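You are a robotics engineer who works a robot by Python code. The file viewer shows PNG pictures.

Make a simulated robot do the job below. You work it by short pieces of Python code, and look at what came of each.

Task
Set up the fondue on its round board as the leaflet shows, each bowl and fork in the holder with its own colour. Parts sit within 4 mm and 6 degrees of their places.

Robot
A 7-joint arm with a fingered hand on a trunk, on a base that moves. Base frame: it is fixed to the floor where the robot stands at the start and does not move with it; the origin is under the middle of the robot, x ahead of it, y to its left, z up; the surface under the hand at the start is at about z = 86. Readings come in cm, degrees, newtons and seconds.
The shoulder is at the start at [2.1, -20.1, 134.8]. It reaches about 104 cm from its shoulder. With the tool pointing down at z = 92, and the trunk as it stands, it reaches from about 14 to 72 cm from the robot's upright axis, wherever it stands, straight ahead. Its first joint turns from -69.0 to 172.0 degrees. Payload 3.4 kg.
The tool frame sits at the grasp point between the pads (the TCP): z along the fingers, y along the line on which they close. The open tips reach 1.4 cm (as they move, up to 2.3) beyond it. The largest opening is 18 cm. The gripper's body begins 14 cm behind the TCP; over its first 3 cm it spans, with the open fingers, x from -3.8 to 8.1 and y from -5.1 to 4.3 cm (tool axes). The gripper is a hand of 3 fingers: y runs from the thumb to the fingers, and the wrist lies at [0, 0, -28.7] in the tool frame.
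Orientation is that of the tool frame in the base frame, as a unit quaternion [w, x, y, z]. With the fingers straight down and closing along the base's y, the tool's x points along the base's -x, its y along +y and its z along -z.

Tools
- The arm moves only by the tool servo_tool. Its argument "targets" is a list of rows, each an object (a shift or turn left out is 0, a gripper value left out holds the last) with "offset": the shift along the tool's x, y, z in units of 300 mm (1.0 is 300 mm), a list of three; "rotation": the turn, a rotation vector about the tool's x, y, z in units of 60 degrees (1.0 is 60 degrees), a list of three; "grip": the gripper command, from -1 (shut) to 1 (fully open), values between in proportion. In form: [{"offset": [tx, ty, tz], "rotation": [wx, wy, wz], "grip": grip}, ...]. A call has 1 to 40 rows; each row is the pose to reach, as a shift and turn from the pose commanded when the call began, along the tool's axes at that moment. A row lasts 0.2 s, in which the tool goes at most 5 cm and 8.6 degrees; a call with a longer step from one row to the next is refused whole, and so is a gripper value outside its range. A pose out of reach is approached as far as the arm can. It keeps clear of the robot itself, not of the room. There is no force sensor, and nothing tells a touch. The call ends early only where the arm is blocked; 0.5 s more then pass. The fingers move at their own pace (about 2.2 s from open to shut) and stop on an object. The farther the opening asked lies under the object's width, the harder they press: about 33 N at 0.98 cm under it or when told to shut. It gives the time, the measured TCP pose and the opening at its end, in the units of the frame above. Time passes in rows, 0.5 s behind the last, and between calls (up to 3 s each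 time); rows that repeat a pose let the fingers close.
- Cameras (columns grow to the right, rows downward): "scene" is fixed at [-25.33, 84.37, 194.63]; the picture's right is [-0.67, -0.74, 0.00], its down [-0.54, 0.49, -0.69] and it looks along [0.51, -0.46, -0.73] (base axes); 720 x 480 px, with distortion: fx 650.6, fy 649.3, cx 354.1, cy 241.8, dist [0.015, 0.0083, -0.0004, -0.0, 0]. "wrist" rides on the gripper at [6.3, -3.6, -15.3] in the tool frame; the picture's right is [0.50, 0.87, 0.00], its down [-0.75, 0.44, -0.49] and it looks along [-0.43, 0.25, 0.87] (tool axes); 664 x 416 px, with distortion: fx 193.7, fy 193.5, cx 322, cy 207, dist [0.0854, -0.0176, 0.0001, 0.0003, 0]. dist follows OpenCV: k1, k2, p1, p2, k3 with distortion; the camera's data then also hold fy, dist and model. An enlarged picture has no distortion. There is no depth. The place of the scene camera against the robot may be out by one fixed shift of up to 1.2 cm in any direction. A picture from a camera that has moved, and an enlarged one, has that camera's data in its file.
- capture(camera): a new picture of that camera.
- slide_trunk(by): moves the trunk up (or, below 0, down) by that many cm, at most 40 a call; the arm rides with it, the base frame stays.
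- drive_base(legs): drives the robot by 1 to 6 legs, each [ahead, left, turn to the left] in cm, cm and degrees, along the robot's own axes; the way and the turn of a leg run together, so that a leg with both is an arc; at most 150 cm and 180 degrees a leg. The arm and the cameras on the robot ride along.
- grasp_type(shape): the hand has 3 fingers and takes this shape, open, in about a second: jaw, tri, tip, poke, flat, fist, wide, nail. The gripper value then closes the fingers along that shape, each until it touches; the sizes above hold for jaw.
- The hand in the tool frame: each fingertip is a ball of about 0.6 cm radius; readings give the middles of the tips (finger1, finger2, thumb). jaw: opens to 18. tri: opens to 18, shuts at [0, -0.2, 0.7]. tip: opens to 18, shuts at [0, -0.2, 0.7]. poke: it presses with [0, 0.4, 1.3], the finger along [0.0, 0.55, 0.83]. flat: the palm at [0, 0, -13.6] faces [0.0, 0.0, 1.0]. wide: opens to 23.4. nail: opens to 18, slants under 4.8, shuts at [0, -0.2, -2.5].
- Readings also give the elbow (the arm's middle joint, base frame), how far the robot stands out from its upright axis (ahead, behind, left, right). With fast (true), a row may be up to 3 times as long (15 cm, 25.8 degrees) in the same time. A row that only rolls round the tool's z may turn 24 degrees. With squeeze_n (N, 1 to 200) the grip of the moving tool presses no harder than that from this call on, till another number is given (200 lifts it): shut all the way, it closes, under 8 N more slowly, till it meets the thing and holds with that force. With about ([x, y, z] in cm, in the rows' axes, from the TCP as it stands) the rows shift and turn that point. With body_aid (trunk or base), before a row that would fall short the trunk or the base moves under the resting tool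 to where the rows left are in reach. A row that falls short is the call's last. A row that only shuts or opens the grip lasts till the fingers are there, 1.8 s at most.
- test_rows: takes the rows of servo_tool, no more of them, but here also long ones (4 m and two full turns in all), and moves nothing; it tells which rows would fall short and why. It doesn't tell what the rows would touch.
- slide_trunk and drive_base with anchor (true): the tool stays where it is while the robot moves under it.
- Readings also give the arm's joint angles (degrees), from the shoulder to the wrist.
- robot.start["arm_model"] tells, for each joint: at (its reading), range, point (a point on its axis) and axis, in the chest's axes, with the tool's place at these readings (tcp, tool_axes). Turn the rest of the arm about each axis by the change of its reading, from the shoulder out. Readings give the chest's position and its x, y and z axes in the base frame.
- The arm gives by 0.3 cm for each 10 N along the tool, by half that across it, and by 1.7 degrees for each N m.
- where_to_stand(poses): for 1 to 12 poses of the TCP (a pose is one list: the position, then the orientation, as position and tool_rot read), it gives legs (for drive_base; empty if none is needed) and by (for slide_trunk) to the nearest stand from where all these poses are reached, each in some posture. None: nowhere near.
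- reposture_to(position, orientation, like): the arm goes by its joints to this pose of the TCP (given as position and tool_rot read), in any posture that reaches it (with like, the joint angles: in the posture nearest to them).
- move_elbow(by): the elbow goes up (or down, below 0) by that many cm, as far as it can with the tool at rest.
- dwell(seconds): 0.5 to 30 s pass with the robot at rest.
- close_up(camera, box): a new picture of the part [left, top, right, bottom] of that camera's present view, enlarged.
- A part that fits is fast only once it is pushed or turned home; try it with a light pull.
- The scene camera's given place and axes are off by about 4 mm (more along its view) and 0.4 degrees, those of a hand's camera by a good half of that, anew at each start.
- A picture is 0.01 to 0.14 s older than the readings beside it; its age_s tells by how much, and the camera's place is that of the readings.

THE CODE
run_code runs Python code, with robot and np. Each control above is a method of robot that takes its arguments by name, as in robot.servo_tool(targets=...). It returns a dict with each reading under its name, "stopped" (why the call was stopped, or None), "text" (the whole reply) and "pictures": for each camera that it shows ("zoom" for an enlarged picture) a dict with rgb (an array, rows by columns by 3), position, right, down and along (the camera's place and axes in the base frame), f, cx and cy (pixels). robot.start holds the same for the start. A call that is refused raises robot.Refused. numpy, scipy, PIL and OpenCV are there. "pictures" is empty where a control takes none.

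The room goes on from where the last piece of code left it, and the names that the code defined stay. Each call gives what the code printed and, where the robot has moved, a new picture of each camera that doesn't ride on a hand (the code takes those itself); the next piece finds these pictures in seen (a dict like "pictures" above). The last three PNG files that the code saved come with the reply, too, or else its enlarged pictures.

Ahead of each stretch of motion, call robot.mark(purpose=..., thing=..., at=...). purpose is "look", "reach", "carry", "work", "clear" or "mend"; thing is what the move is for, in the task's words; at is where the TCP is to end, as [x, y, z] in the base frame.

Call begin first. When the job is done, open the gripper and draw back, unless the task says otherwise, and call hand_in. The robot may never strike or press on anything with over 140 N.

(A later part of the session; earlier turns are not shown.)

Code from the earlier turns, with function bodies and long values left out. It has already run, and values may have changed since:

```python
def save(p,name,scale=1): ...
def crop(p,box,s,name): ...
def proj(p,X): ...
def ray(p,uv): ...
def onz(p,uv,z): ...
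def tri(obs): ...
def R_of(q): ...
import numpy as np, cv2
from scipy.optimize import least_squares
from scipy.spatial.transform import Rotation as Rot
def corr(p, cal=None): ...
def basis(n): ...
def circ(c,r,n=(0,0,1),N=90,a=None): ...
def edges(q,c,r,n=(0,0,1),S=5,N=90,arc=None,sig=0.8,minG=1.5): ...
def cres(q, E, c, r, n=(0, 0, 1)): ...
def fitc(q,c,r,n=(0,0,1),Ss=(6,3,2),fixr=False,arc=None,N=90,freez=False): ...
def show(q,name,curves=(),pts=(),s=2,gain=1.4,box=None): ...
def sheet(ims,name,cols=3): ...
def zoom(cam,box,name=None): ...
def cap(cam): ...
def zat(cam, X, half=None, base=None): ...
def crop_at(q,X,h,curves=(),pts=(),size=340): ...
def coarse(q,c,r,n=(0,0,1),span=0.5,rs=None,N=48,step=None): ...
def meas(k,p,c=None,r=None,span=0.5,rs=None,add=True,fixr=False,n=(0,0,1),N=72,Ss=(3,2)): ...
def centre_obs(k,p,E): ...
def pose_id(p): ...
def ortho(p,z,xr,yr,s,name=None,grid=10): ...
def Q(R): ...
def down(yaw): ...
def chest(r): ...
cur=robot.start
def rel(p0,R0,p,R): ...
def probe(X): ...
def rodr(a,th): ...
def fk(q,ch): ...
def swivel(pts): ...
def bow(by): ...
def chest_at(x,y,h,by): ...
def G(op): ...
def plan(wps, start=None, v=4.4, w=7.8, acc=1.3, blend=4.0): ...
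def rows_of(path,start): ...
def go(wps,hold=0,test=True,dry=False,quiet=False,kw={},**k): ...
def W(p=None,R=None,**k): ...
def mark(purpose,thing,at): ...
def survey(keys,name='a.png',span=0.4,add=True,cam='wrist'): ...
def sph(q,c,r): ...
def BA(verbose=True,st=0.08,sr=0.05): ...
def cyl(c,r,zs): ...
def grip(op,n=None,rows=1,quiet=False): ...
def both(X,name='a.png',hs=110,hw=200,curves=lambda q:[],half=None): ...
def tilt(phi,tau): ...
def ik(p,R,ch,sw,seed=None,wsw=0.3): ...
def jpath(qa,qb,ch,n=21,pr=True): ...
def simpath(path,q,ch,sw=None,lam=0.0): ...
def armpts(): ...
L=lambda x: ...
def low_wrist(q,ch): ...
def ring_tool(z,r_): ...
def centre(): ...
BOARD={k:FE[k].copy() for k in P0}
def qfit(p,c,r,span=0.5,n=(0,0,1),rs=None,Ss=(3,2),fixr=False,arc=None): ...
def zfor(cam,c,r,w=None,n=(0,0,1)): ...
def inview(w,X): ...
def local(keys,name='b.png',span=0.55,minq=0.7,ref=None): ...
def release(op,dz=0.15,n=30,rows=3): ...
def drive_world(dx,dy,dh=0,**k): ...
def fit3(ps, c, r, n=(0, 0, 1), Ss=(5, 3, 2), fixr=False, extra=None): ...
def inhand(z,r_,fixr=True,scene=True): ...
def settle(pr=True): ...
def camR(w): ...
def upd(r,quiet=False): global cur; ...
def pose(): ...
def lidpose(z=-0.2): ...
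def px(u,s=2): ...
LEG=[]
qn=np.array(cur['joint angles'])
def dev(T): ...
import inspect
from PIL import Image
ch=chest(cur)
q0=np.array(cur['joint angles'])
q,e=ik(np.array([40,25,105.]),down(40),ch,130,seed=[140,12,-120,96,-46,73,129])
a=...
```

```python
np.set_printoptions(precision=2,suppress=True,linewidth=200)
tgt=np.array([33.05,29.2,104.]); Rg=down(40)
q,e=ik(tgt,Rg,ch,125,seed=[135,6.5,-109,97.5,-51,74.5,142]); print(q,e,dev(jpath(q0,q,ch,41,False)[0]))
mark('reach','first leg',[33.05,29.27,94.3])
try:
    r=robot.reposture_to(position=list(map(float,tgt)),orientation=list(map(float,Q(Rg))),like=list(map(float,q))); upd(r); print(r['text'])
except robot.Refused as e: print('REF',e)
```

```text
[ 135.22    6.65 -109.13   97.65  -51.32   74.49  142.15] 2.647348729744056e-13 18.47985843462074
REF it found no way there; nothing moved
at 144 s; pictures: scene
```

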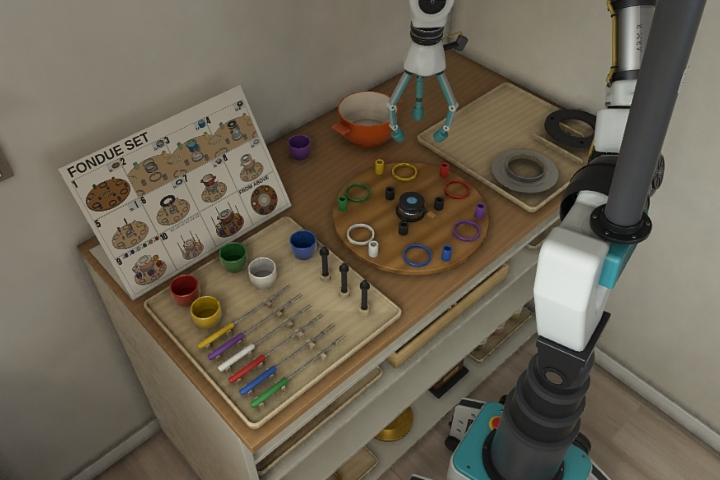

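```python
res=[]
for x in (30,35,40):
  for y in (29,22,15,8,0):
    for z in (104,110,116):
      for sw in (120,135,150,165):
        tgt=np.array([x,y,z],float)
        q,e=ik(tgt,down(40),ch,sw,seed=[140,12,-120,96,-46,73,129])
        if e>0.05: continue
        T,E,Wr=jpath(q0,q,ch,21,False)
        res.append((dev(T),x,y,z,sw,q,T[:,2].min(),swivel(fk(q,ch)[2])))
res.sort(key=lambda a:a[0])
for y in (29,22,15,8,0):
    for a in [b for b in res if b[2]==y][:4]: print(np.round(a[0],1),a[1:5],a[5],np.round(a[6:],1))
st=pose()
print(robot.test_rows(targets=rows_of([(np.array([33.05,29.2,104.]),down(40),None)],st))['text'])
print(robot.where_to_stand(poses=[[33.05,29.2,104.]+list(map(float,Q(down(40))))])['text'])
```

```text
16.6 (30, 29, 104, 150) [ 154.57   -0.28 -126.03  104.41  -28.85   59.19  128.86] [104. 150.]
16.8 (40, 29, 104, 165) [ 158.93   -7.41 -145.69   96.75  -10.75   57.39  103.2 ] [104. 165.]
17.2 (35, 29, 110, 165) [ 165.4    -4.56 -139.46   97.98  -10.74   63.89  107.96] [110. 165.]
17.3 (35, 29, 104, 150) [ 152.76   -0.06 -130.81   99.51  -28.05   60.58  122.27] [104. 150.]
15.6 (30, 22, 104, 150) [ 159.04    8.08 -129.87  115.21  -30.51   56.55  126.88] [104. 150.]
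16.4 (35, 22, 104, 150) [ 157.46    7.95 -134.97  110.08  -29.75   57.72  119.87] [104. 150.]
16.4 (30, 22, 104, 135) [ 147.31   13.41 -117.83  112.99  -44.18   65.27  139.53] [104. 135.]
16.6 (30, 22, 110, 150) [ 162.74   10.58 -127.66  110.79  -26.93   65.15  124.21] [110. 150.]
15.1 (30, 15, 104, 150) [ 164.97   16.07 -136.27  124.59  -31.73   54.92  122.63] [104. 150.]
15.9 (35, 15, 104, 150) [ 163.34   15.33 -141.58  119.07  -31.04   55.79  115.38] [104. 150.]
16.0 (30, 15, 104, 135) [ 152.8    22.71 -123.22  122.49  -44.63   63.91  136.14] [104. 135.]
16.1 (30, 15, 110, 150) [ 169.29   18.63 -134.23  119.93  -27.44   64.19  119.51] [110. 150.]
16.2 (30, 8, 104, 135) [ 161.37   31.64 -132.66  130.48  -44.49   63.25  129.46] [104. 135.]
16.7 (30, 8, 104, 120) [ 146.42   37.55 -115.93  129.2   -53.71   74.02  140.57] [104. 120.]
16.9 (30, 8, 110, 135) [ 166.32   33.3  -130.39  125.59  -38.22   71.67  125.23] [110. 135.]
17.1 (35, 8, 104, 135) [ 160.41   30.94 -137.85  124.36  -44.65   63.71  121.94] [104. 135.]
17.8 (30, 0, 104, 120) [ 163.09   48.67 -134.04  136.1   -52.09   73.7   128.41] [104. 120.]
18.0 (30, 0, 110, 120) [ 168.84   48.65 -131.95  130.74  -44.72   81.01  124.2 ] [110. 120.]
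18.8 (40, 0, 116, 120) [ 167.35   43.88 -136.28  111.06  -43.82   87.99  109.02] [112.2 120. ]
18.9 (35, 0, 110, 120) [ 166.97   47.1  -136.15  124.29  -46.97   80.86  117.76] [109.8 120. ]
would fall short: row 1 (row 1: joint 2 at its end (1 is at the shoulder); short by 19.0 cm and 4.0 degrees; another posture of the arm reaches the last pose; with body_aid the robot looks for a place from which the rows are in reach)
fingertips at the last pose, as now bent (base frame): [[29.1, 28.6, 103.4], [34.3, 32.9, 103.4], [35.6, 26.2, 103.5]]
legs: []
by: 0.0
at 144 s; pictures: scene
```

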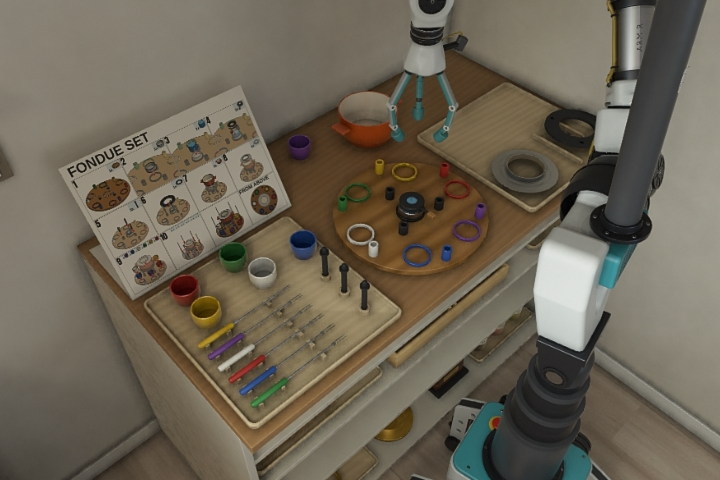

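```python
done=False
for tgt,sw in (([33.05,29.2,104.],150),([33.05,29.2,104.],160),([32,25,104.],150),([31,20,104.],150),([30,15,104.],150)):
    tgt=np.array(tgt); q,e=ik(tgt,down(40),ch,sw,seed=[150,5,-125,100,-30,60,129])
    T,E,Wr=jpath(q0,q,ch,41,False); print(tgt,q,round(dev(T),1),E.min(0))
    try:
        r=robot.reposture_to(position=list(map(float,tgt)),orientation=list(map(float,Q(down(40)))),like=list(map(float,q))); upd(r); print(r['text']); done=True; break
    except robot.Refused as e: print('REF',e)
```

```text
[ 33.05  29.2  104.  ] [ 153.4    -0.33 -128.92  101.2   -28.33   60.09  124.84] 17.0 [ 15.34 -48.26 112.42]
REF it found no way there; nothing moved
[ 33.05  29.2  104.  ] [ 160.     -4.49 -135.75  103.2   -17.56   56.17  115.85] 17.4 [ 15.23 -48.3  112.6 ]
REF it found no way there; nothing moved
[ 32.  25. 104.] [ 156.4     4.6  -130.03  108.87  -29.56   58.02  125.18] 16.2 [ 14.83 -48.35 113.38]
REF it found no way there; nothing moved
[ 31.  20. 104.] [ 160.3    10.39 -132.51  117.06  -30.77   56.17  124.46] 15.6 [ 14.19 -48.44 114.43]
REF it found no way there; nothing moved
[ 30.  15. 104.] [ 164.97   16.07 -136.27  124.59  -31.73   54.92  122.63] 15.1 [ 13.48 -48.54 115.39]
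REF it found no way there; nothing moved
at 144 s; pictures: scene
```

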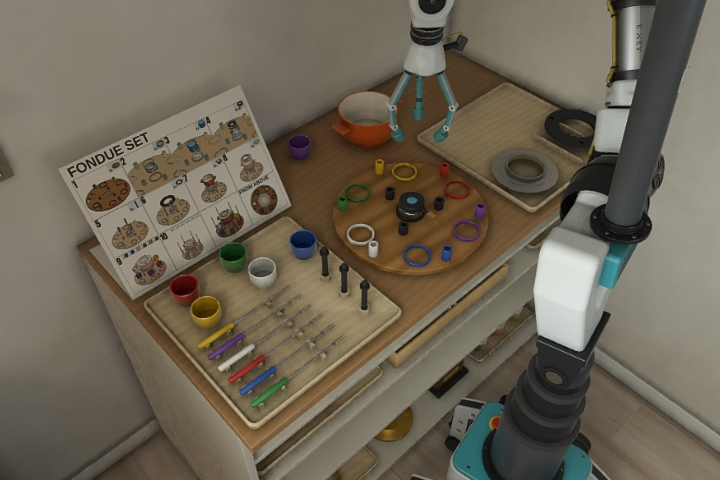

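```python
w=cap('wrist'); q=corr(w)
def foot(x,y,h,z=0):
    a=np.radians(h); M=np.array([[np.cos(a),-np.sin(a)],[np.sin(a),np.cos(a)]])
    C=np.array([[25,25],[25,-25],[-27,-25],[-27,25],[25,25]],float); P=np.concatenate([np.linspace(C[i],C[i+1],12) for i in range(4)])@M.T+[x,y]
    return np.c_[P,np.full(len(P),z)]
im=show(q,'w.png',s=2,gain=1.6)
for uv in ((20,200),(20,300),(20,400),(100,400),(100,200),(60,100)): print(uv,onz(q,uv,0))
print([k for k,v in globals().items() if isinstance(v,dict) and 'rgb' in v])
```

```text
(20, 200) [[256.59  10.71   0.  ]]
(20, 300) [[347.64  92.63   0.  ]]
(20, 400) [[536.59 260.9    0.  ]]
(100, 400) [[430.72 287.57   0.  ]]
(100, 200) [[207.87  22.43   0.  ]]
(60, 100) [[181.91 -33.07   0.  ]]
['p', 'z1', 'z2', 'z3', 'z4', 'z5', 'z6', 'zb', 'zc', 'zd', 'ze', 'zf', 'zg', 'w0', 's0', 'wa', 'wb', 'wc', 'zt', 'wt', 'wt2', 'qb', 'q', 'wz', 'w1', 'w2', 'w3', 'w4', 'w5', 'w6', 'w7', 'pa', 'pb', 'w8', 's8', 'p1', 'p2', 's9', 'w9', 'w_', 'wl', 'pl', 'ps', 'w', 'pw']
at 144 s; pictures: w.png
```

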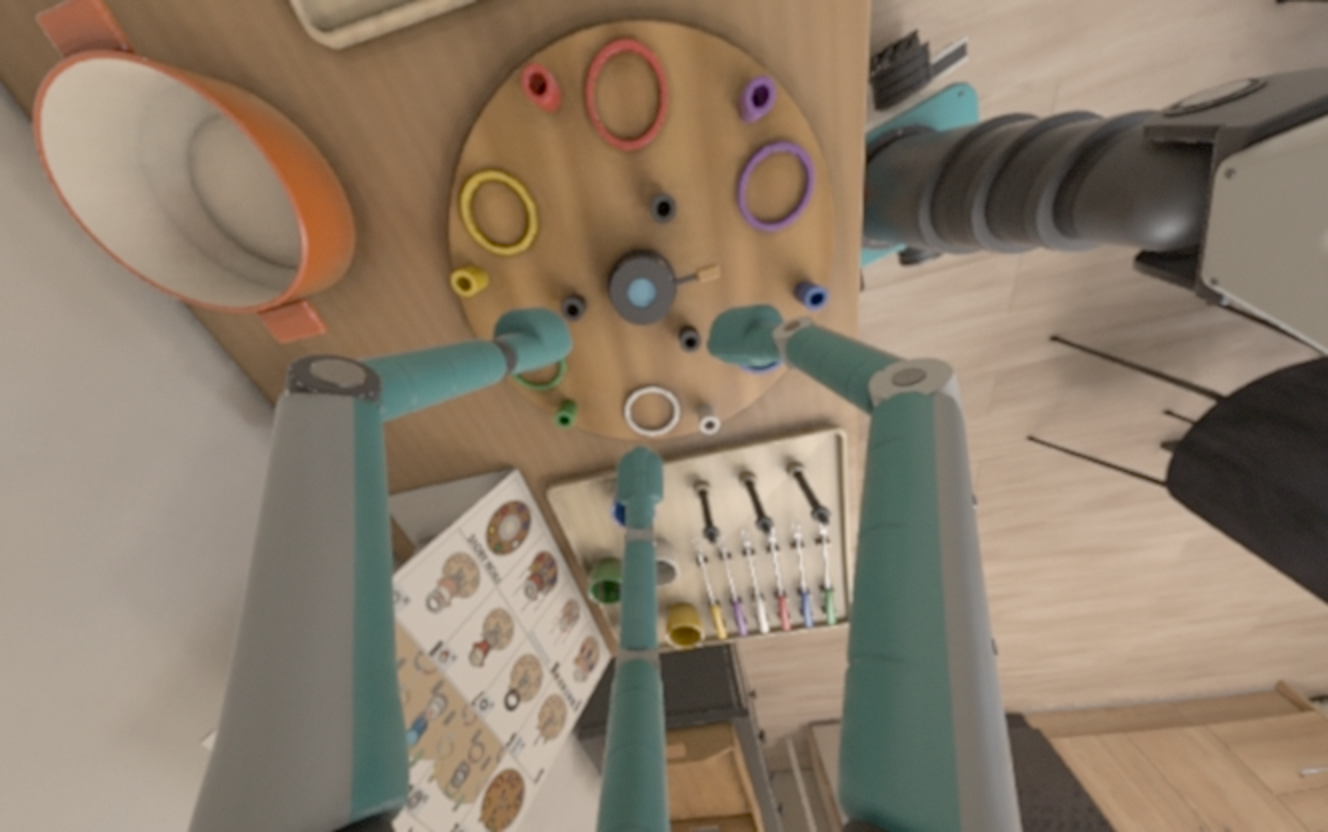

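```python
for uv in ((1053,338),(1030,438),(1166,411),(1165,446)): print(uv,onz(q,np.array(uv)/2,0))
for z in (45,65,75):
  print(z,[onz(q,np.array(uv)/2,z)[0] for uv in ((1168,485),(1220,400),(1320,360),(1320,600))])
im=show(q,'w.png',curves=[foot(-0.14,7.36,13),foot(-0.14,22,13),foot(-0.14,37,13)],s=2,gain=1.4)
```

```text
(1053, 338) [[-72.02  67.58  -0.  ]]
(1030, 438) [[-73.44 106.8    0.  ]]
(1166, 411) [[-113.06  104.88    0.  ]]
(1165, 446) [[-117.69  120.77    0.  ]]
45 [array([-64.8 ,  89.13,  45.  ]), array([-66.89,  65.55,  45.  ]), array([-82.45,  59.85,  45.  ]), array([-120.55,  145.72,   45.  ])]
65 [array([-38.18,  66.23,  65.  ]), array([-39.75,  48.39,  65.  ]), array([-51.52,  44.08,  65.  ]), array([-80.34, 109.03,  65.  ])]
75 [array([-24.87,  54.78,  75.  ]), array([-26.19,  39.81,  75.  ]), array([-36.06,  36.2 ,  75.  ]), array([-60.24,  90.68,  75.  ])]
at 144 s; pictures: w.png
```

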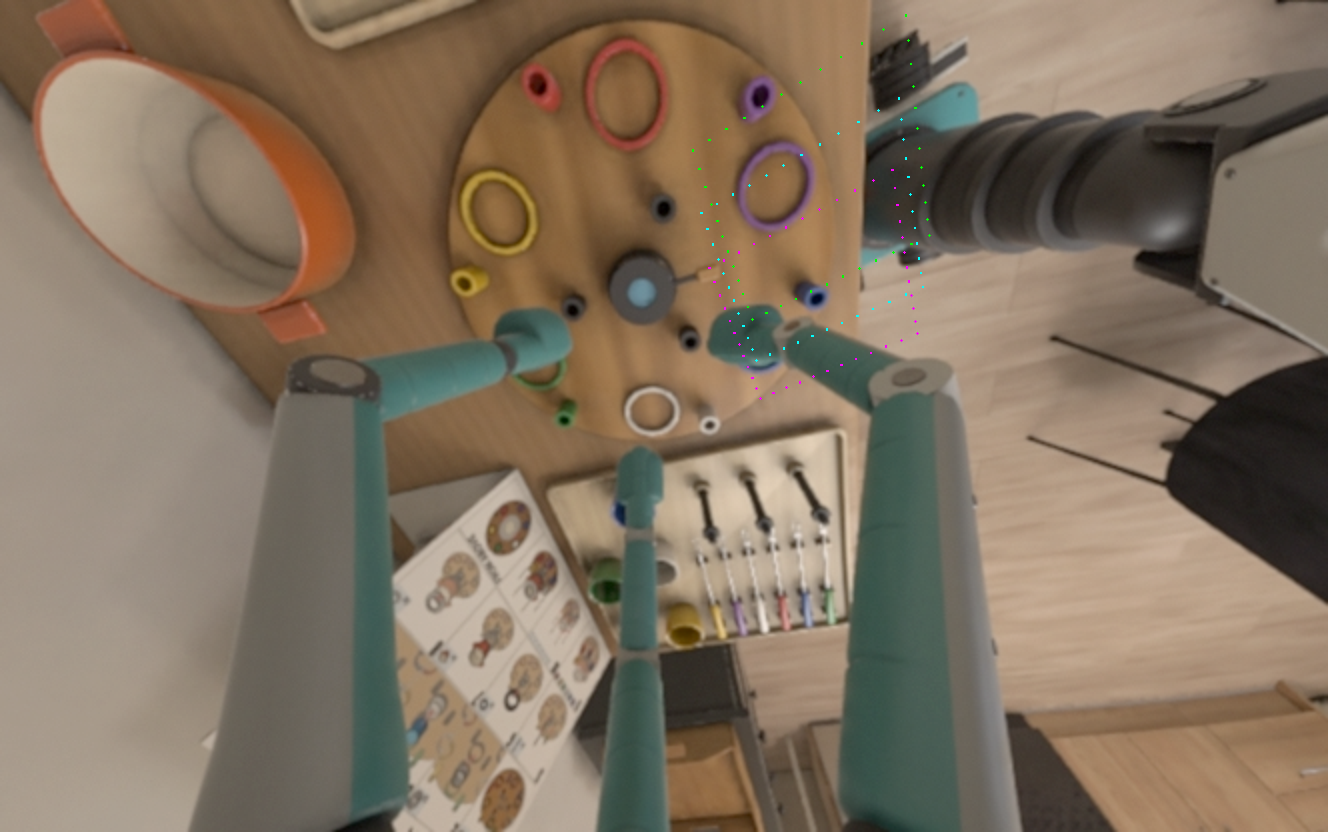

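```python
mark('reach','first leg',[33.05,29.27,94.3])
r=drive_world(-0.2,14); print(r['text'])
ch=chest(cur); q0=np.array(cur['joint angles'])
for sw in (125,140,110):
    tgt=np.array([33.05,29.2,104.]); q,e=ik(tgt,down(40),ch,sw,seed=[150,15,-125,110,-40,60,129])
    T,E,Wr=jpath(q0,q,ch,41,False); print(tgt,q,round(dev(T),1),E.min(0),T.min(0))
```

```text
t 146.2 stop None P [ 46.27  16.52 112.2 ] (read [46.2, 16.42, 112.22] ) z [0.001, -0.009, -1.0] yaw 46.46 open 6.75 
  q [-15.1, 147.2, 33.1, 105.0, -40.0, 77.5, 93.9] elbow [26.95, -12.8, 147.01] base [-1.28, 21.19, 13.5] trunk -27.3
time_s: 146.2
position: [46.2, 16.42, 112.22]
tool_rot: [-0.002, -0.395, 0.919, -0.006]
opening: 6.75
shape: jaw
fingertips: [[3.39, 1.99, 0.73], [-3.42, 1.97, 0.7], [-0.06, -4.05, 0.68]]
joint angles: [-15.1, 147.2, 33.1, 105.0, -40.0, 77.5, 93.9]
elbow: [26.95, -12.8, 147.01]
trunk travel left (down, up): [-27.3, 26.9]
robot x, y, heading: [-1.28, 21.19, 13.5]
stands out: [54.2, 27.9, 25.8, 48.4]
chest position: [2.13, 21.4, 116.69]
chest axes: [[0.9674, 0.2326, -0.1004], [-0.2334, 0.9724, 0.0033], [0.0984, 0.0203, 0.9949]]
[ 33.05  29.2  104.  ] [ 143.62   26.36 -116.9   117.84  -51.91   71.28  138.15] 17.3 [ 13.7  -34.38 114.95] [ 31.56   0.25 104.  ]
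[ 33.05  29.2  104.  ] [ 156.41   20.64 -131.39  119.47  -40.51   61.05  127.1 ] 16.4 [ 13.38 -34.43 115.28] [ 29.12   1.38 104.  ]
[ 33.05  29.2  104.  ] [ 129.24   29.17 -100.9   116.78  -61.09   82.86  146.5 ] 17.8 [ 14.4  -34.27 113.92] [ 32.79  -0.55 104.  ]
at 146 s; pictures: scene
```

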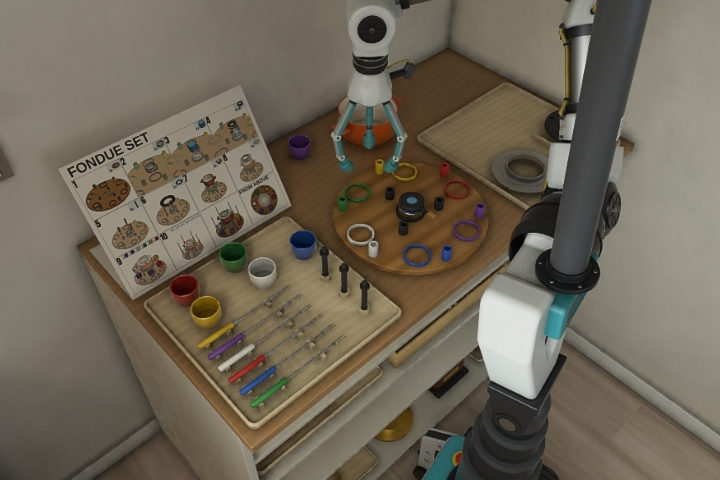

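```python
done=False
for sw in (125,140,110):
    tgt=np.array([33.05,29.2,104.]); q,e=ik(tgt,down(40),ch,sw,seed=[150,15,-125,110,-40,60,129])
    try:
        r=robot.reposture_to(position=list(map(float,tgt)),orientation=list(map(float,Q(down(40)))),like=list(map(float,q))); upd(r); print(r['text']); done=True; break
    except robot.Refused as e: print('REF',e)
```

```text
REF it found no way there; nothing moved
REF it found no way there; nothing moved
REF it found no way there; nothing moved
at 146 s; pictures: scene
```

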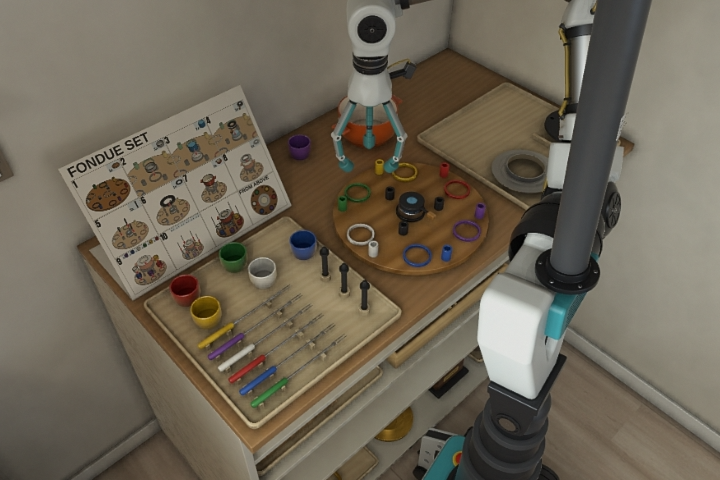

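```python
done=False
for z,sw in ((109,125),(113,125),(104,None),(110,None)):
    tgt=np.array([33.05,29.2,z],float); kw={}
    if sw: q,e=ik(tgt,down(40),ch,sw,seed=[150,15,-125,110,-40,60,129]); kw={'like':list(map(float,q))}; print(q)
    try:
        r=robot.reposture_to(position=list(map(float,tgt)),orientation=list(map(float,Q(down(40)))),**kw); upd(r); print(r['text']); done=True; break
    except robot.Refused as e: print('REF',z,sw,e)
```

```text
[ 147.18   27.27 -114.62  114.22  -47.17   76.89  135.18]
REF 109 125 it found no way there; nothing moved
[ 149.66   27.53 -112.94  110.58  -43.92   81.56  133.06]
REF 113 125 it found no way there; nothing moved
REF 104 None it found no way there; nothing moved
REF 110 None it found no way there; nothing moved
at 146 s; pictures: scene
```

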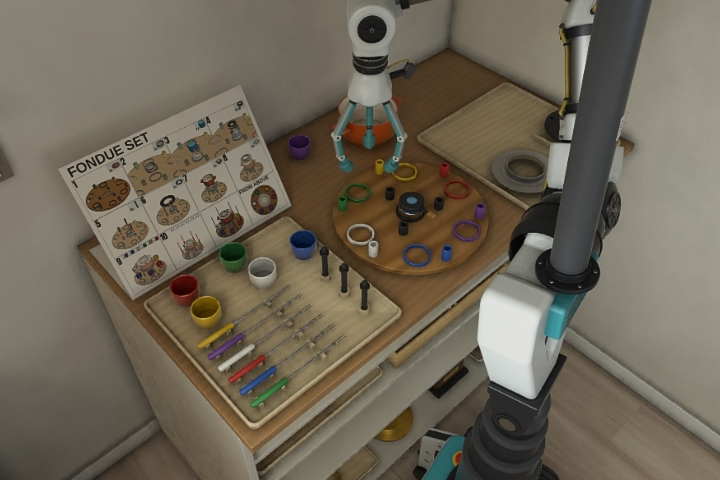

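```python
st=pose()
for X in ([33.05,29.27],[39.06,29.35],[45.06,29.46]):
    path=plan([W(X+[103],down(40)),W(X+[94.3])],st)
    print(X,robot.test_rows(targets=rows_of(path,st))['text'].split('\n')[0])
def ik_any(p,R,ch,seed,sws=range(60,185,10)):
    out=[]
    for sw in sws:
        q,e=ik(np.array(p,float),R,ch,sw,seed=seed,wsw=0.02)
        if e<0.02: out.append((round(swivel(fk(q,ch)[2])),q))
    return out
for by in (-18,-10,-25):
 for yb in (21,26,31,36):
  c2=chest_at(-1.28,yb,13.5,by); row=[]
  for X in ([33.05,29.27],[45.06,29.46]):
    for z in (94.3,103):
        o=ik_any(X+[z],down(40),c2,q0)
        row.append((min(a[0] for a in o),max(a[0] for a in o),round(min(a[1][1] for a in o))) if o else None)
  print(by,yb,row)
```

```text
[33.05, 29.27] would fall short: row 6, 7, 8, 9, 10, 11 (row 6: joint 2 at its end (1 is at the shoulder); short by 1.1 cm and 0.0 degrees; another posture of the arm reaches the last pose; with body_aid the robot looks for a place from which the rows are in reach)
[39.06, 29.35] would fall short: row 6, 7, 8, 9, 10 (row 6: joint 2 at its end (1 is at the shoulder); short by 2.8 cm and 1.0 degrees; another posture of the arm reaches the last pose; with body_aid the robot looks for a place from which the rows are in reach)
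[45.06, 29.46] would fall short: row 6, 7, 8, 9, 10 (row 6: joint 1, 2 at its end (1 is at the shoulder); short by 3.2 cm and 1.0 degrees; another posture of the arm reaches the last pose; with body_aid the robot looks for a place from which the rows are in reach)
-18 21 [None, None, None, None]
-18 26 [(101, 117, 144), (94, 125, 143), (102, 121, 141), (94, 123, 141)]
-18 31 [(99, 132, 134), (92, 137, 134), (99, 132, 133), (92, 133, 133)]
-18 36 [(96, 139, 124), (88, 142, 125), (97, 138, 124), (89, 138, 125)]
-10 21 [None, None, None, None]
-10 26 [None, (103, 117, 144), (113, 116, 146), (104, 119, 142)]
-10 31 [(109, 126, 138), (101, 131, 134), (110, 129, 137), (102, 131, 134)]
-10 36 [(106, 136, 128), (97, 139, 124), (107, 137, 129), (99, 137, 126)]
-25 21 [None, None, None, None]
-25 26 [(92, 125, 144), (90, 132, 143), (92, 125, 140), (84, 126, 141)]
-25 31 [(90, 138, 134), (82, 143, 134), (90, 135, 132), (82, 135, 134)]
-25 36 [(87, 143, 124), (78, 145, 125), (88, 140, 123), (80, 139, 126)]
at 146 s; pictures: scene
```

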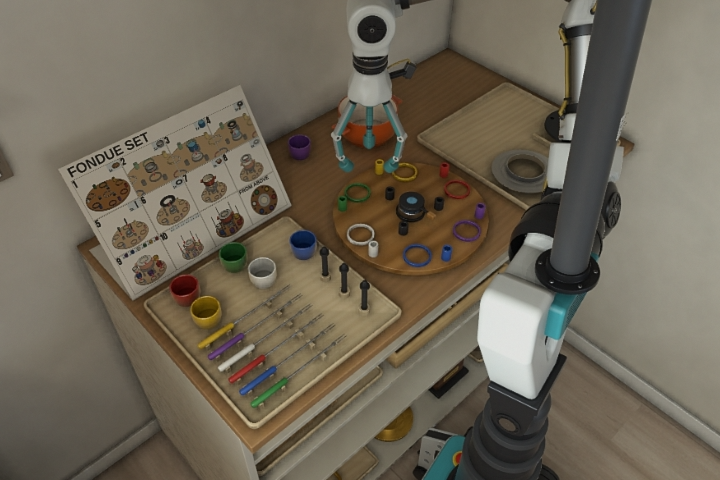

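```python
r=drive_world(0.3,9)
r=go([W([33.05,29.27,101.5],down(40),g=3.6)])
```

```text
t 148.0 stop None P [ 46.34  26.14 112.16] (read [46.31, 25.99, 112.04] ) z [0.002, -0.01, -1.0] yaw 46.54 open 6.75 
  q [-15.2, 147.4, 33.2, 105.0, -39.9, 77.4, 94.0] elbow [27.04, -3.34, 146.76] base [-0.96, 30.23, 13.3] trunk -27.3
t 150.1 stop None P [ 32.99  28.99 101.64] (read [33.1, 29.0, 101.63] ) z [0.002, -0.004, -1.0] yaw 40.2 open 3.62 
  q [-28.7, 142.1, 52.7, 129.2, -54.7, 69.1, 133.3] elbow [32.77, -4.35, 142.04] base [-0.95, 30.22, 13.3] trunk -27.3
at 150 s; pictures: scene
```

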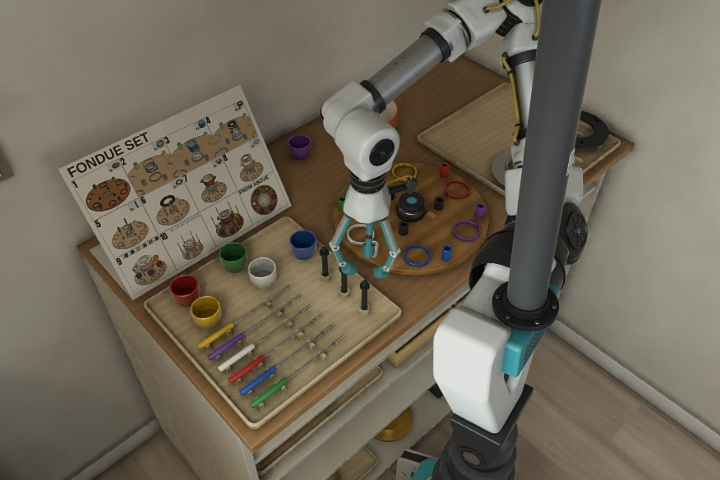

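```python
print(LEG)
X=np.array([33.05,29.27,94.83])
both(X,'a.png',hs=200,hw=200,curves=lambda q:[circ(X,0.98),circ(X-[0,0,7.03],0.56)])
w=cap('wrist'); show(corr(w),'w.png',s=2,gain=1.2);
```

```text
[array([45.06, 29.46, 94.87]), array([39.06, 29.34, 94.79]), array([33.05, 29.27, 94.83])]
at 150 s; pictures: a.png, w.png
```

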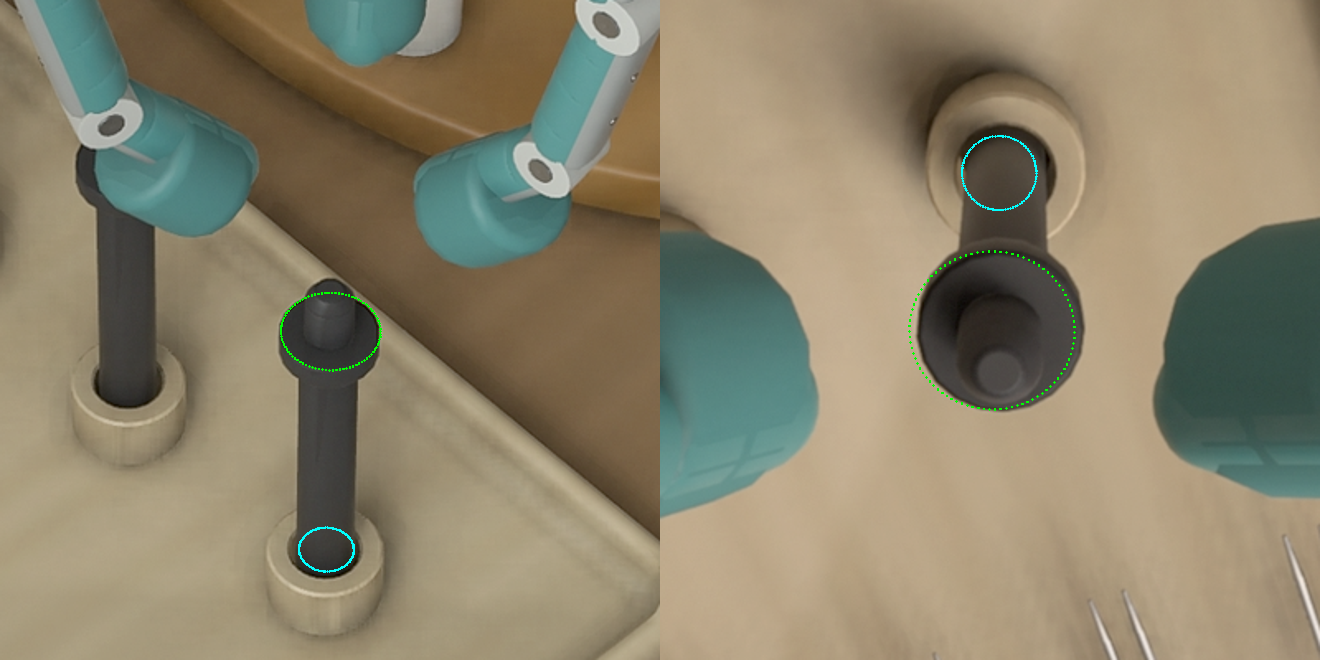

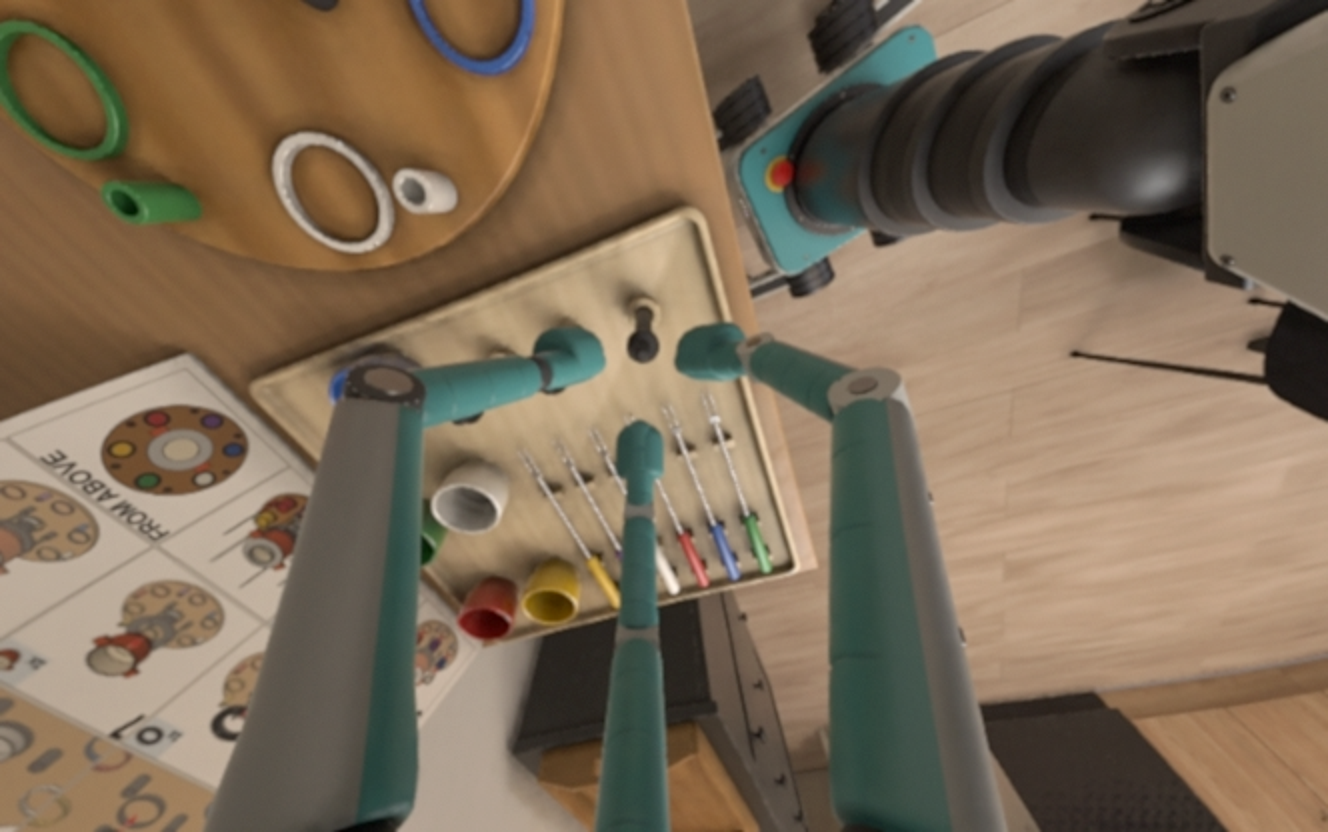

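```python
def collar(X):
    X=np.array(X,float)
    c,r_,e,im,_=qfit(zfor('wrist',X,0.98),X,0.98,0.3); c2,r2,e2,im2,_=qfit(zat('scene',X),X,0.98,0.3)
    print('wrist',c,round(r_,3),e,'scene',c2,round(r2,3),e2); sheet([im,im2],'b.png',2); return c,c2
c,c2=collar(LEG[2])
print(pose()[0])
```

```text
wrist [32.97 29.34 94.83] 0.972 (0.42, np.float64(0.79)) scene [33.07 29.29 94.83] 0.977 (0.24, np.float64(0.69))
[ 32.99  28.99 101.64]
at 150 s; pictures: b.png
```

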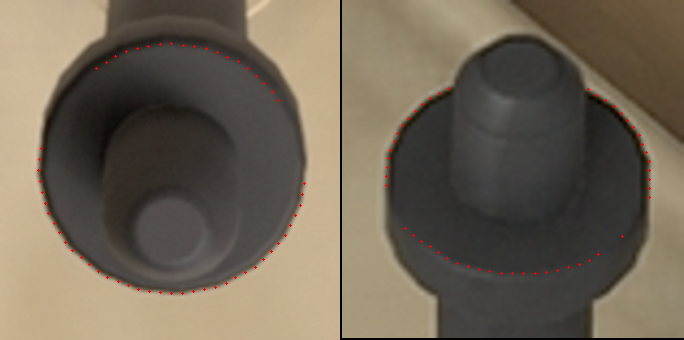

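```python
r=go([W([32.97,29.34,98.2],down(40),g=3.2,b=1),W([32.97,29.34,94.1],v=2.5)])
r=grip(0.4,12)
X=np.array([32.97,29.34,92]); both(X,'a.png',hs=200,hw=200)
```

```text
t 151.6 stop None P [32.89 29.44 94.03] (read [33.02, 29.42, 93.97] ) z [-0.006, 0.002, -1.0] yaw 39.73 open 3.11 
  q [-40.7, 143.1, 54.0, 131.8, -66.9, 64.2, 142.3] elbow [37.41, -2.87, 137.21] base [-0.95, 30.22, 13.3] trunk -27.3
t 152.9 stop None P [32.89 29.44 93.99] (read [33.02, 29.42, 93.94] ) z [-0.006, 0.002, -1.0] yaw 39.74 open 1.08 
  q [-40.7, 143.1, 53.9, 131.8, -67.0, 64.1, 142.3] elbow [37.41, -2.87, 137.21] base [-0.95, 30.22, 13.3] trunk -27.3
  tips [[0.8, 0.54, 0.59], [-0.81, 0.37, 0.65], [0.04, -1.01, 0.58]]
at 153 s; pictures: scene, a.png
```

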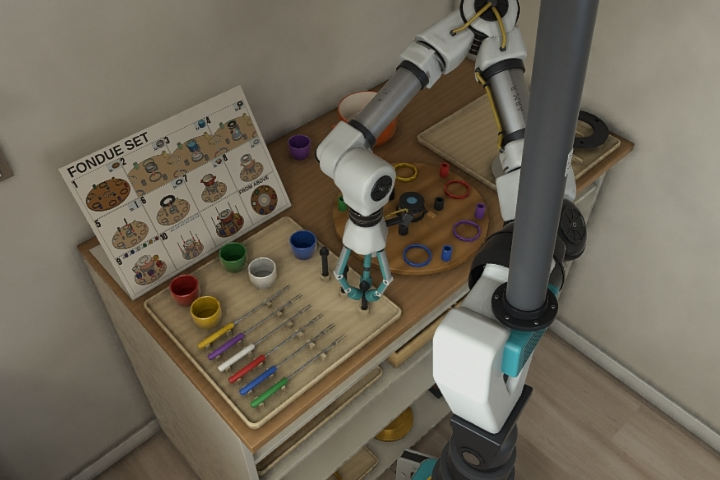

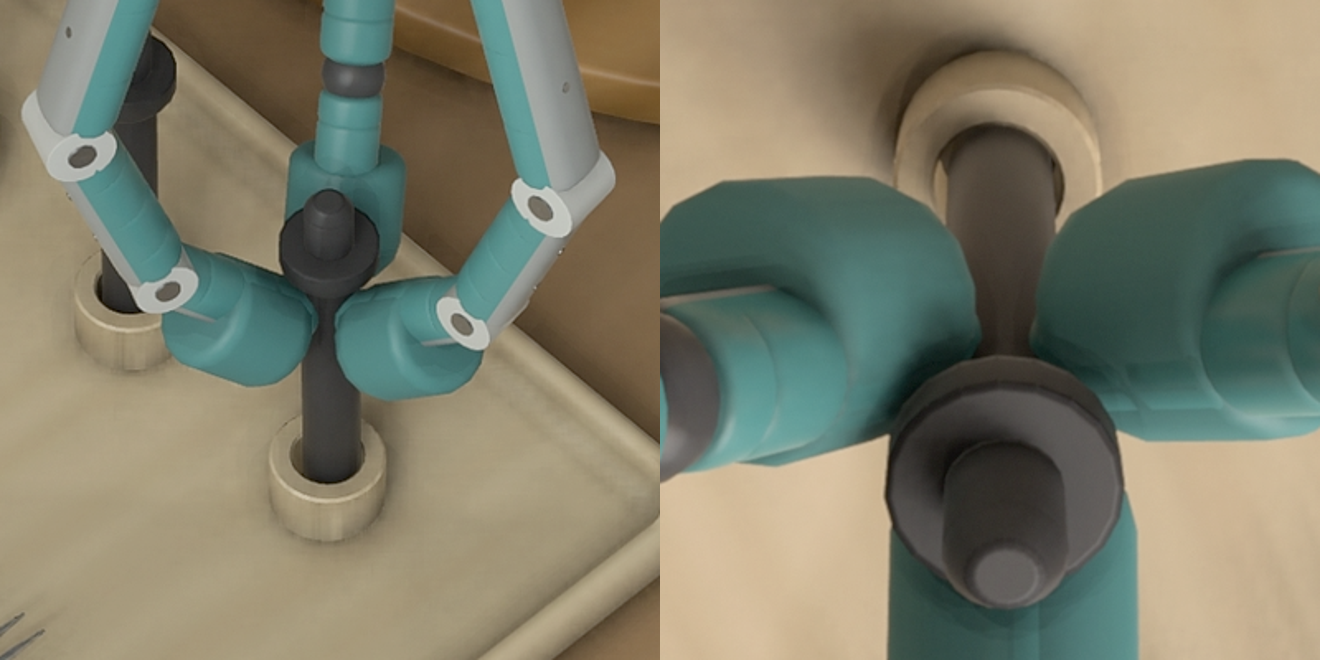

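```python
from scipy.ndimage import map_coordinates, gaussian_filter
def shaft(q,B,u,hs,r,S=0.3,lum=None):
    # side edges of a rod whose axis is near B+h*u; gives the lateral unit vector, and per h the middle's offset and the width
    im=gaussian_filter(q['rgb'].astype(float),(1,1,0)); out=[]; E=[]
    d=B-q['position']; lat=np.cross(d,u); lat/=np.linalg.norm(lat); t=np.arange(-r-S,r+S+1e-6,0.01)
    for h in hs:
        X=B+h*u+t[:,None]*lat; uv=proj(q,X)
        pr=np.stack([map_coordinates(im[:,:,k],[uv[:,1],uv[:,0]],order=1) for k in range(3)],1)
        g=np.linalg.norm(np.gradient(pr,axis=0),axis=1); best=None
        for wd in np.arange(2*r-0.08,2*r+0.081,0.01):
            k=int(round(wd/0.01)); sc=np.sqrt(g[:-k]*g[k:]); i=int(np.argmax(sc))
            if best is None or sc[i]>best[0]: best=(sc[i],i,k)
        s,i,k=best; out.append((h,(t[i]+t[i+k])/2,k*0.01,s)); E+=[uv[i],uv[i+k]]
    return lat,np.array(out),np.array(E)
def linefit(o):
    A=np.c_[np.ones(len(o)),o[:,0]]; f=lambda x:(A@x-o[:,1])
    x=least_squares(f,[np.median(o[:,1]),0],loss='cauchy',f_scale=0.01).x
    return x,np.median(np.abs(f(x)))
P,R=pose()
for cam,hs in (('scene',np.linspace(2.2,4.6,13)),('wrist',np.linspace(1.2,2.5,8))):
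    B=np.array([P[0],P[1],86.6]); q=corr(zat(cam,B+[0,0,3])); lat,o,E=shaft(q,B,np.array([0,0,1.]),hs,0.56); print(cam,lat,linefit(o),np.median(o[:,2]))
mark('carry','first leg',[43.16,-3.39,95.0])
s1=BOARD['s1'][:3]
r=go([W([P[0],P[1],96.3],down(40),v=1.5,b=0.5),W([P[0],P[1],100.2],v=3,b=2.5),W([s1[0],s1[1],100.2],v=3.8,b=1.5),W([s1[0],s1[1],98.4],v=1.5)])
print(cur['fingertips'])
both(s1+[0,0,2.5],'a.png',hs=200,hw=200,curves=lambda q:[circ(s1,0.62)])
```

```text
scene [-0.69 -0.73  0.  ] (array([ 0.1 , -0.02]), np.float64(0.006897049307369882)) 1.16
wrist [ 0.93 -0.38  0.  ] (array([ 0.12, -0.02]), np.float64(0.006546567388444106)) 1.2
t 156.4 stop None P [43.16 -3.4  98.39] (read [43.23, -3.36, 98.34] ) z [-0.001, 0.005, -1.0] yaw 40.21 open 1.02 
  q [-22.2, 83.7, 49.2, 116.3, -85.7, 111.5, 86.4] elbow [18.4, -25.53, 114.25] base [-0.95, 30.22, 13.3] trunk -27.3
[[0.82, 0.46, 0.63], [-0.81, 0.37, 0.65], [0.04, -1.01, 0.58]]
at 156 s; pictures: scene, a.png
```

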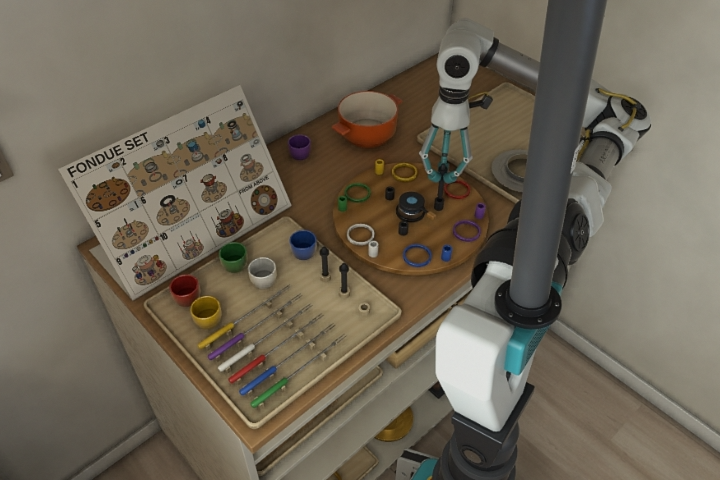

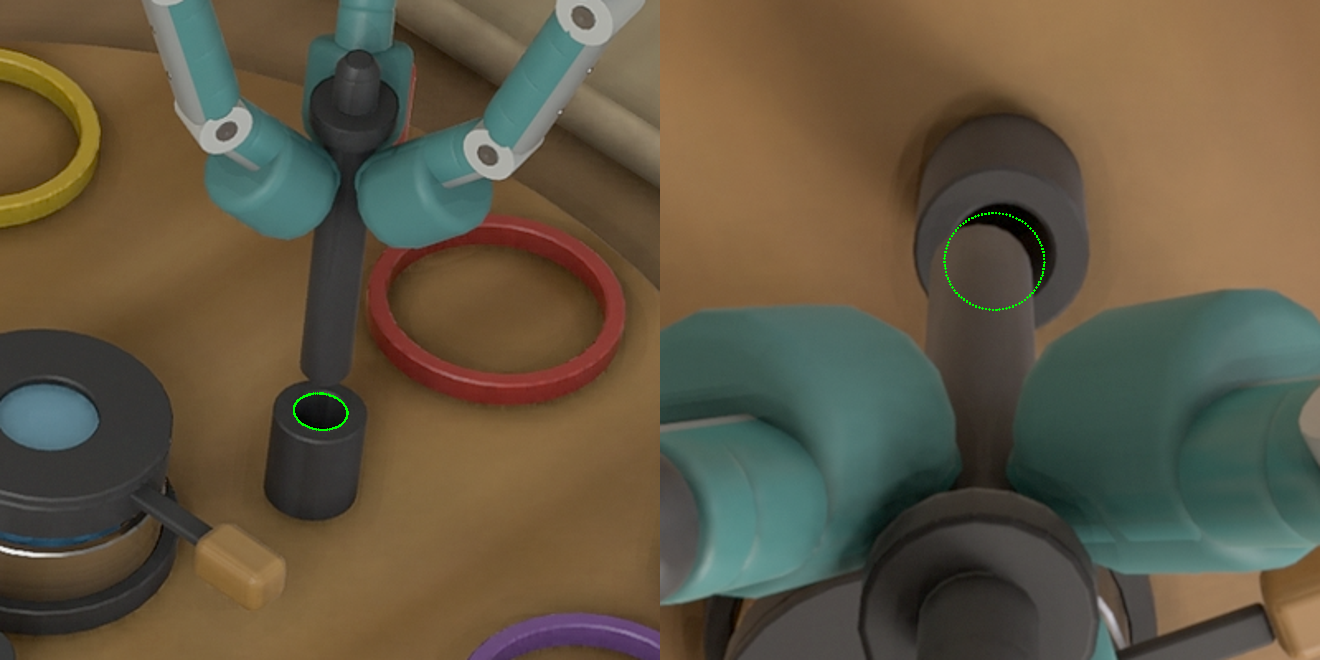

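```python
def legmeas(k,Lb=7.4,hsS=(0.4,4.0),hsW=(1.0,2.6)):
    P,R=pose(); S=BOARD[k][:3]; B=np.array([P[0],P[1],P[2]-Lb]); A=[];b=[];sl=[];ims=[]
    for cam,hs in (('scene',np.linspace(*hsS,19)),('wrist',np.linspace(*hsW,14))):
        p=zat(cam,B+[0,0,0.5]); q=corr(p)
        c,r_,e,im,E1=qfit(p,S,1.02,0.25,rs=[1.02]); 
        lat,o,E=shaft(q,B,np.array([0,0,1.]),hs,0.57); x,res=linefit(o)
        off=x[0]-(c-B)@lat
        print(cam,'socket',c-S,round(r_,3),e,'leg off',round(off,3),'slope deg',round(np.degrees(x[1]),2),'res',round(res,3),'w',np.median(o[:,2]))
        A.append(lat[:2]); b.append(off); sl.append(x[1]); ims.append(crop_at(q,B+[0,0,0.5],130 if cam=='scene' else 130,pts=[E,E1],size=600))
    sheet(ims,'b.png',2); d=np.linalg.solve(A,b); t=np.linalg.solve(A,sl)
    print('bottom minus socket',d,'lean deg',np.degrees(t)); return d,t
d,t=legmeas('s1')
```

```text
scene socket [ 0.05 -0.04  0.  ] 1.045 (0.38, np.float64(0.72)) leg off -0.009 slope deg -0.69 res 0.005 w 1.18
wrist socket [-0.1  -0.04  0.  ] 1.069 (0.45, np.float64(0.57)) leg off 0.224 slope deg -0.5 res 0.004 w 1.22
bottom minus socket [ 0.16 -0.19] lean deg [-0.05  1.19]
at 156 s; pictures: b.png
```

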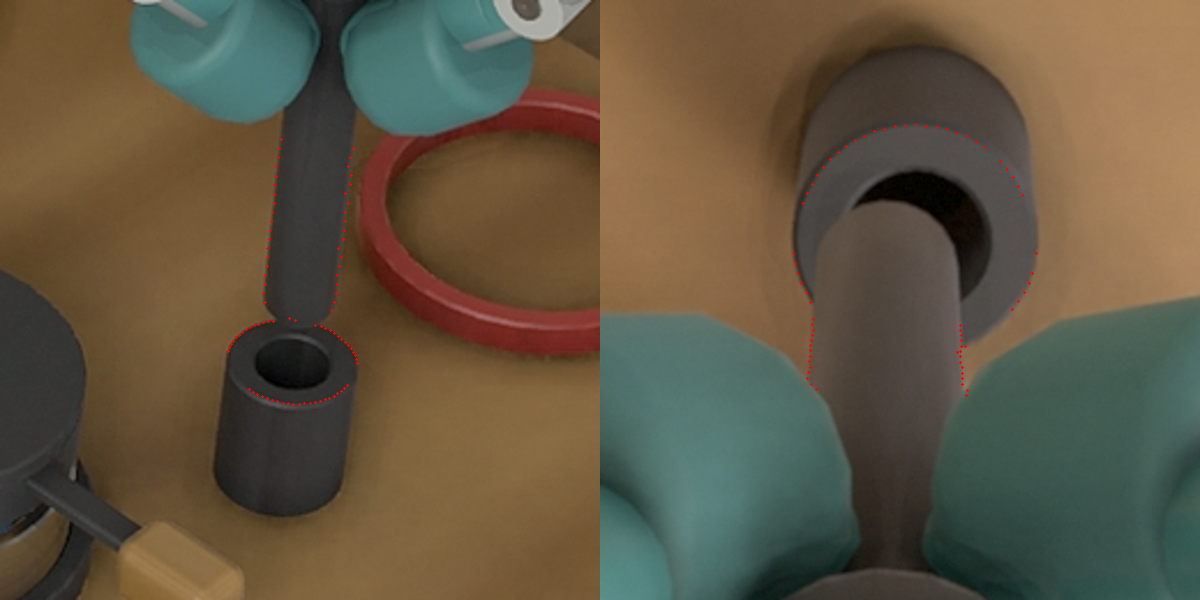

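```python
def leg_enter(d,t,depth=0.8,Lb=7.4):
    P,R=pose(); B=P-[0,0,Lb]
    dR=Rot.from_rotvec([t[1],-t[0],0]); R2=dR*R
    B2=np.array([B[0]-d[0],B[1]-d[1],90.11+0.35]); P2=B2+dR.apply(P-B)
    return go([W(P2,R2,v=0.6,b=0),W(P2-[0,0,0.35+depth],v=0.5)],acc=0.6)
r=leg_enter(d,np.radians([-0.4,1.3]))
print(cur['fingertips'])
both(s1+[0,0,2.5],'a.png',hs=200,hw=200,curves=lambda q:[circ(pose()[0]+[0,0,0.83],0.98)])
```

```text
t 157.5 stop None P [43.29 -3.53 96.66] (read [43.21, -3.49, 96.7] ) z [-0.007, 0.025, -1.0] yaw 40.12 open 1.02 
  q [-22.7, 81.8, 48.1, 116.2, -86.7, 110.3, 85.2] elbow [17.73, -25.55, 113.03] base [-0.95, 30.22, 13.3] trunk -27.3
[[0.82, 0.46, 0.63], [-0.81, 0.37, 0.65], [0.04, -1.01, 0.58]]
at 158 s; pictures: scene, a.png
```

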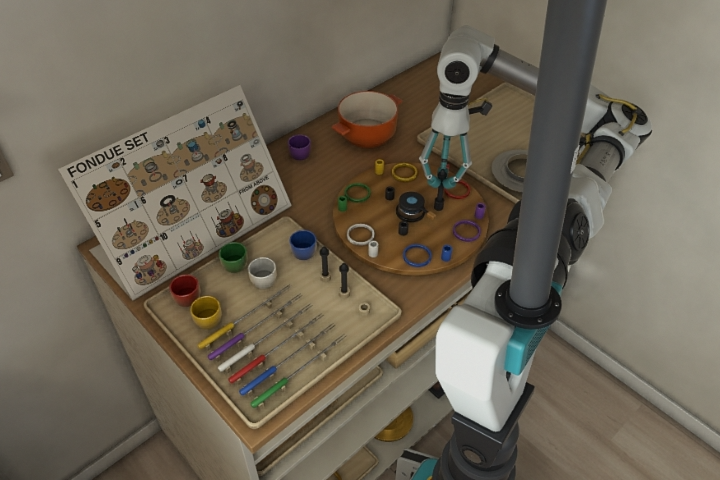

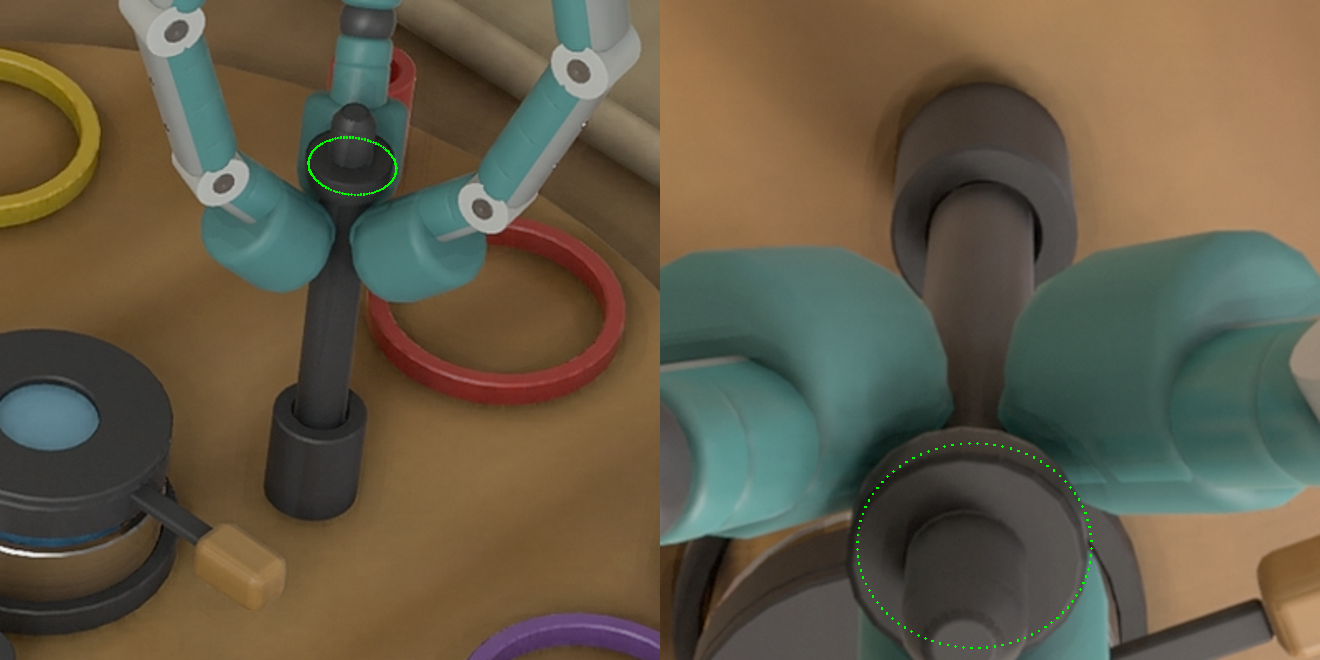

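```python
def legtop(k,X):
    X=np.array(X,float); S=BOARD[k][:3]; qs=[];obs=[]
    for cam in ('wrist','scene'):
        p=zfor('wrist',X,0.98) if cam=='wrist' else zat('scene',X-[0,0,3]); c,r_,e,im,_=qfit(p,X,0.98,0.4); q=corr(p); qs.append(im); obs.append((q,proj(q,c)[0])); print(cam,c,round(r_,3),e)
    sheet(qs,'b.png',2); T=tri(obs); print('collar',T,'TCP',pose()[0]); return T
T=legtop('s1',pose()[0]+[0,0,1.0])
P,R=pose()
for cam,hs in (('scene',np.linspace(0.6,3.4,15)),('wrist',np.linspace(0.6,2.0,12))):
    B=s1.copy(); p=zat(cam,B+[0,0,1]); q=corr(p); lat,o,E=shaft(q,B,np.array([0,0,1.]),hs,0.57); x,res=linefit(o); print(cam,lat,x[0],np.degrees(x[1]),res)
```

```text
wrist [43.37 -3.47 97.66] 0.981 (0.5, np.float64(0.64))
scene [43.44 -3.6  97.66] 0.981 (0.35, np.float64(0.75))
collar (array([43.36, -3.51, 97.75]), [np.float64(0.009426938179190665), np.float64(0.009426938179180274)]) TCP [43.29 -3.53 96.66]
scene [-0.79 -0.62  0.  ] -0.02826595989041124 -0.06552605376593851 0.0051329365719116615
wrist [ 0.94 -0.34  0.  ] 0.11864734400353237 0.953079932445686 0.004889144988716718
at 158 s; pictures: b.png
```

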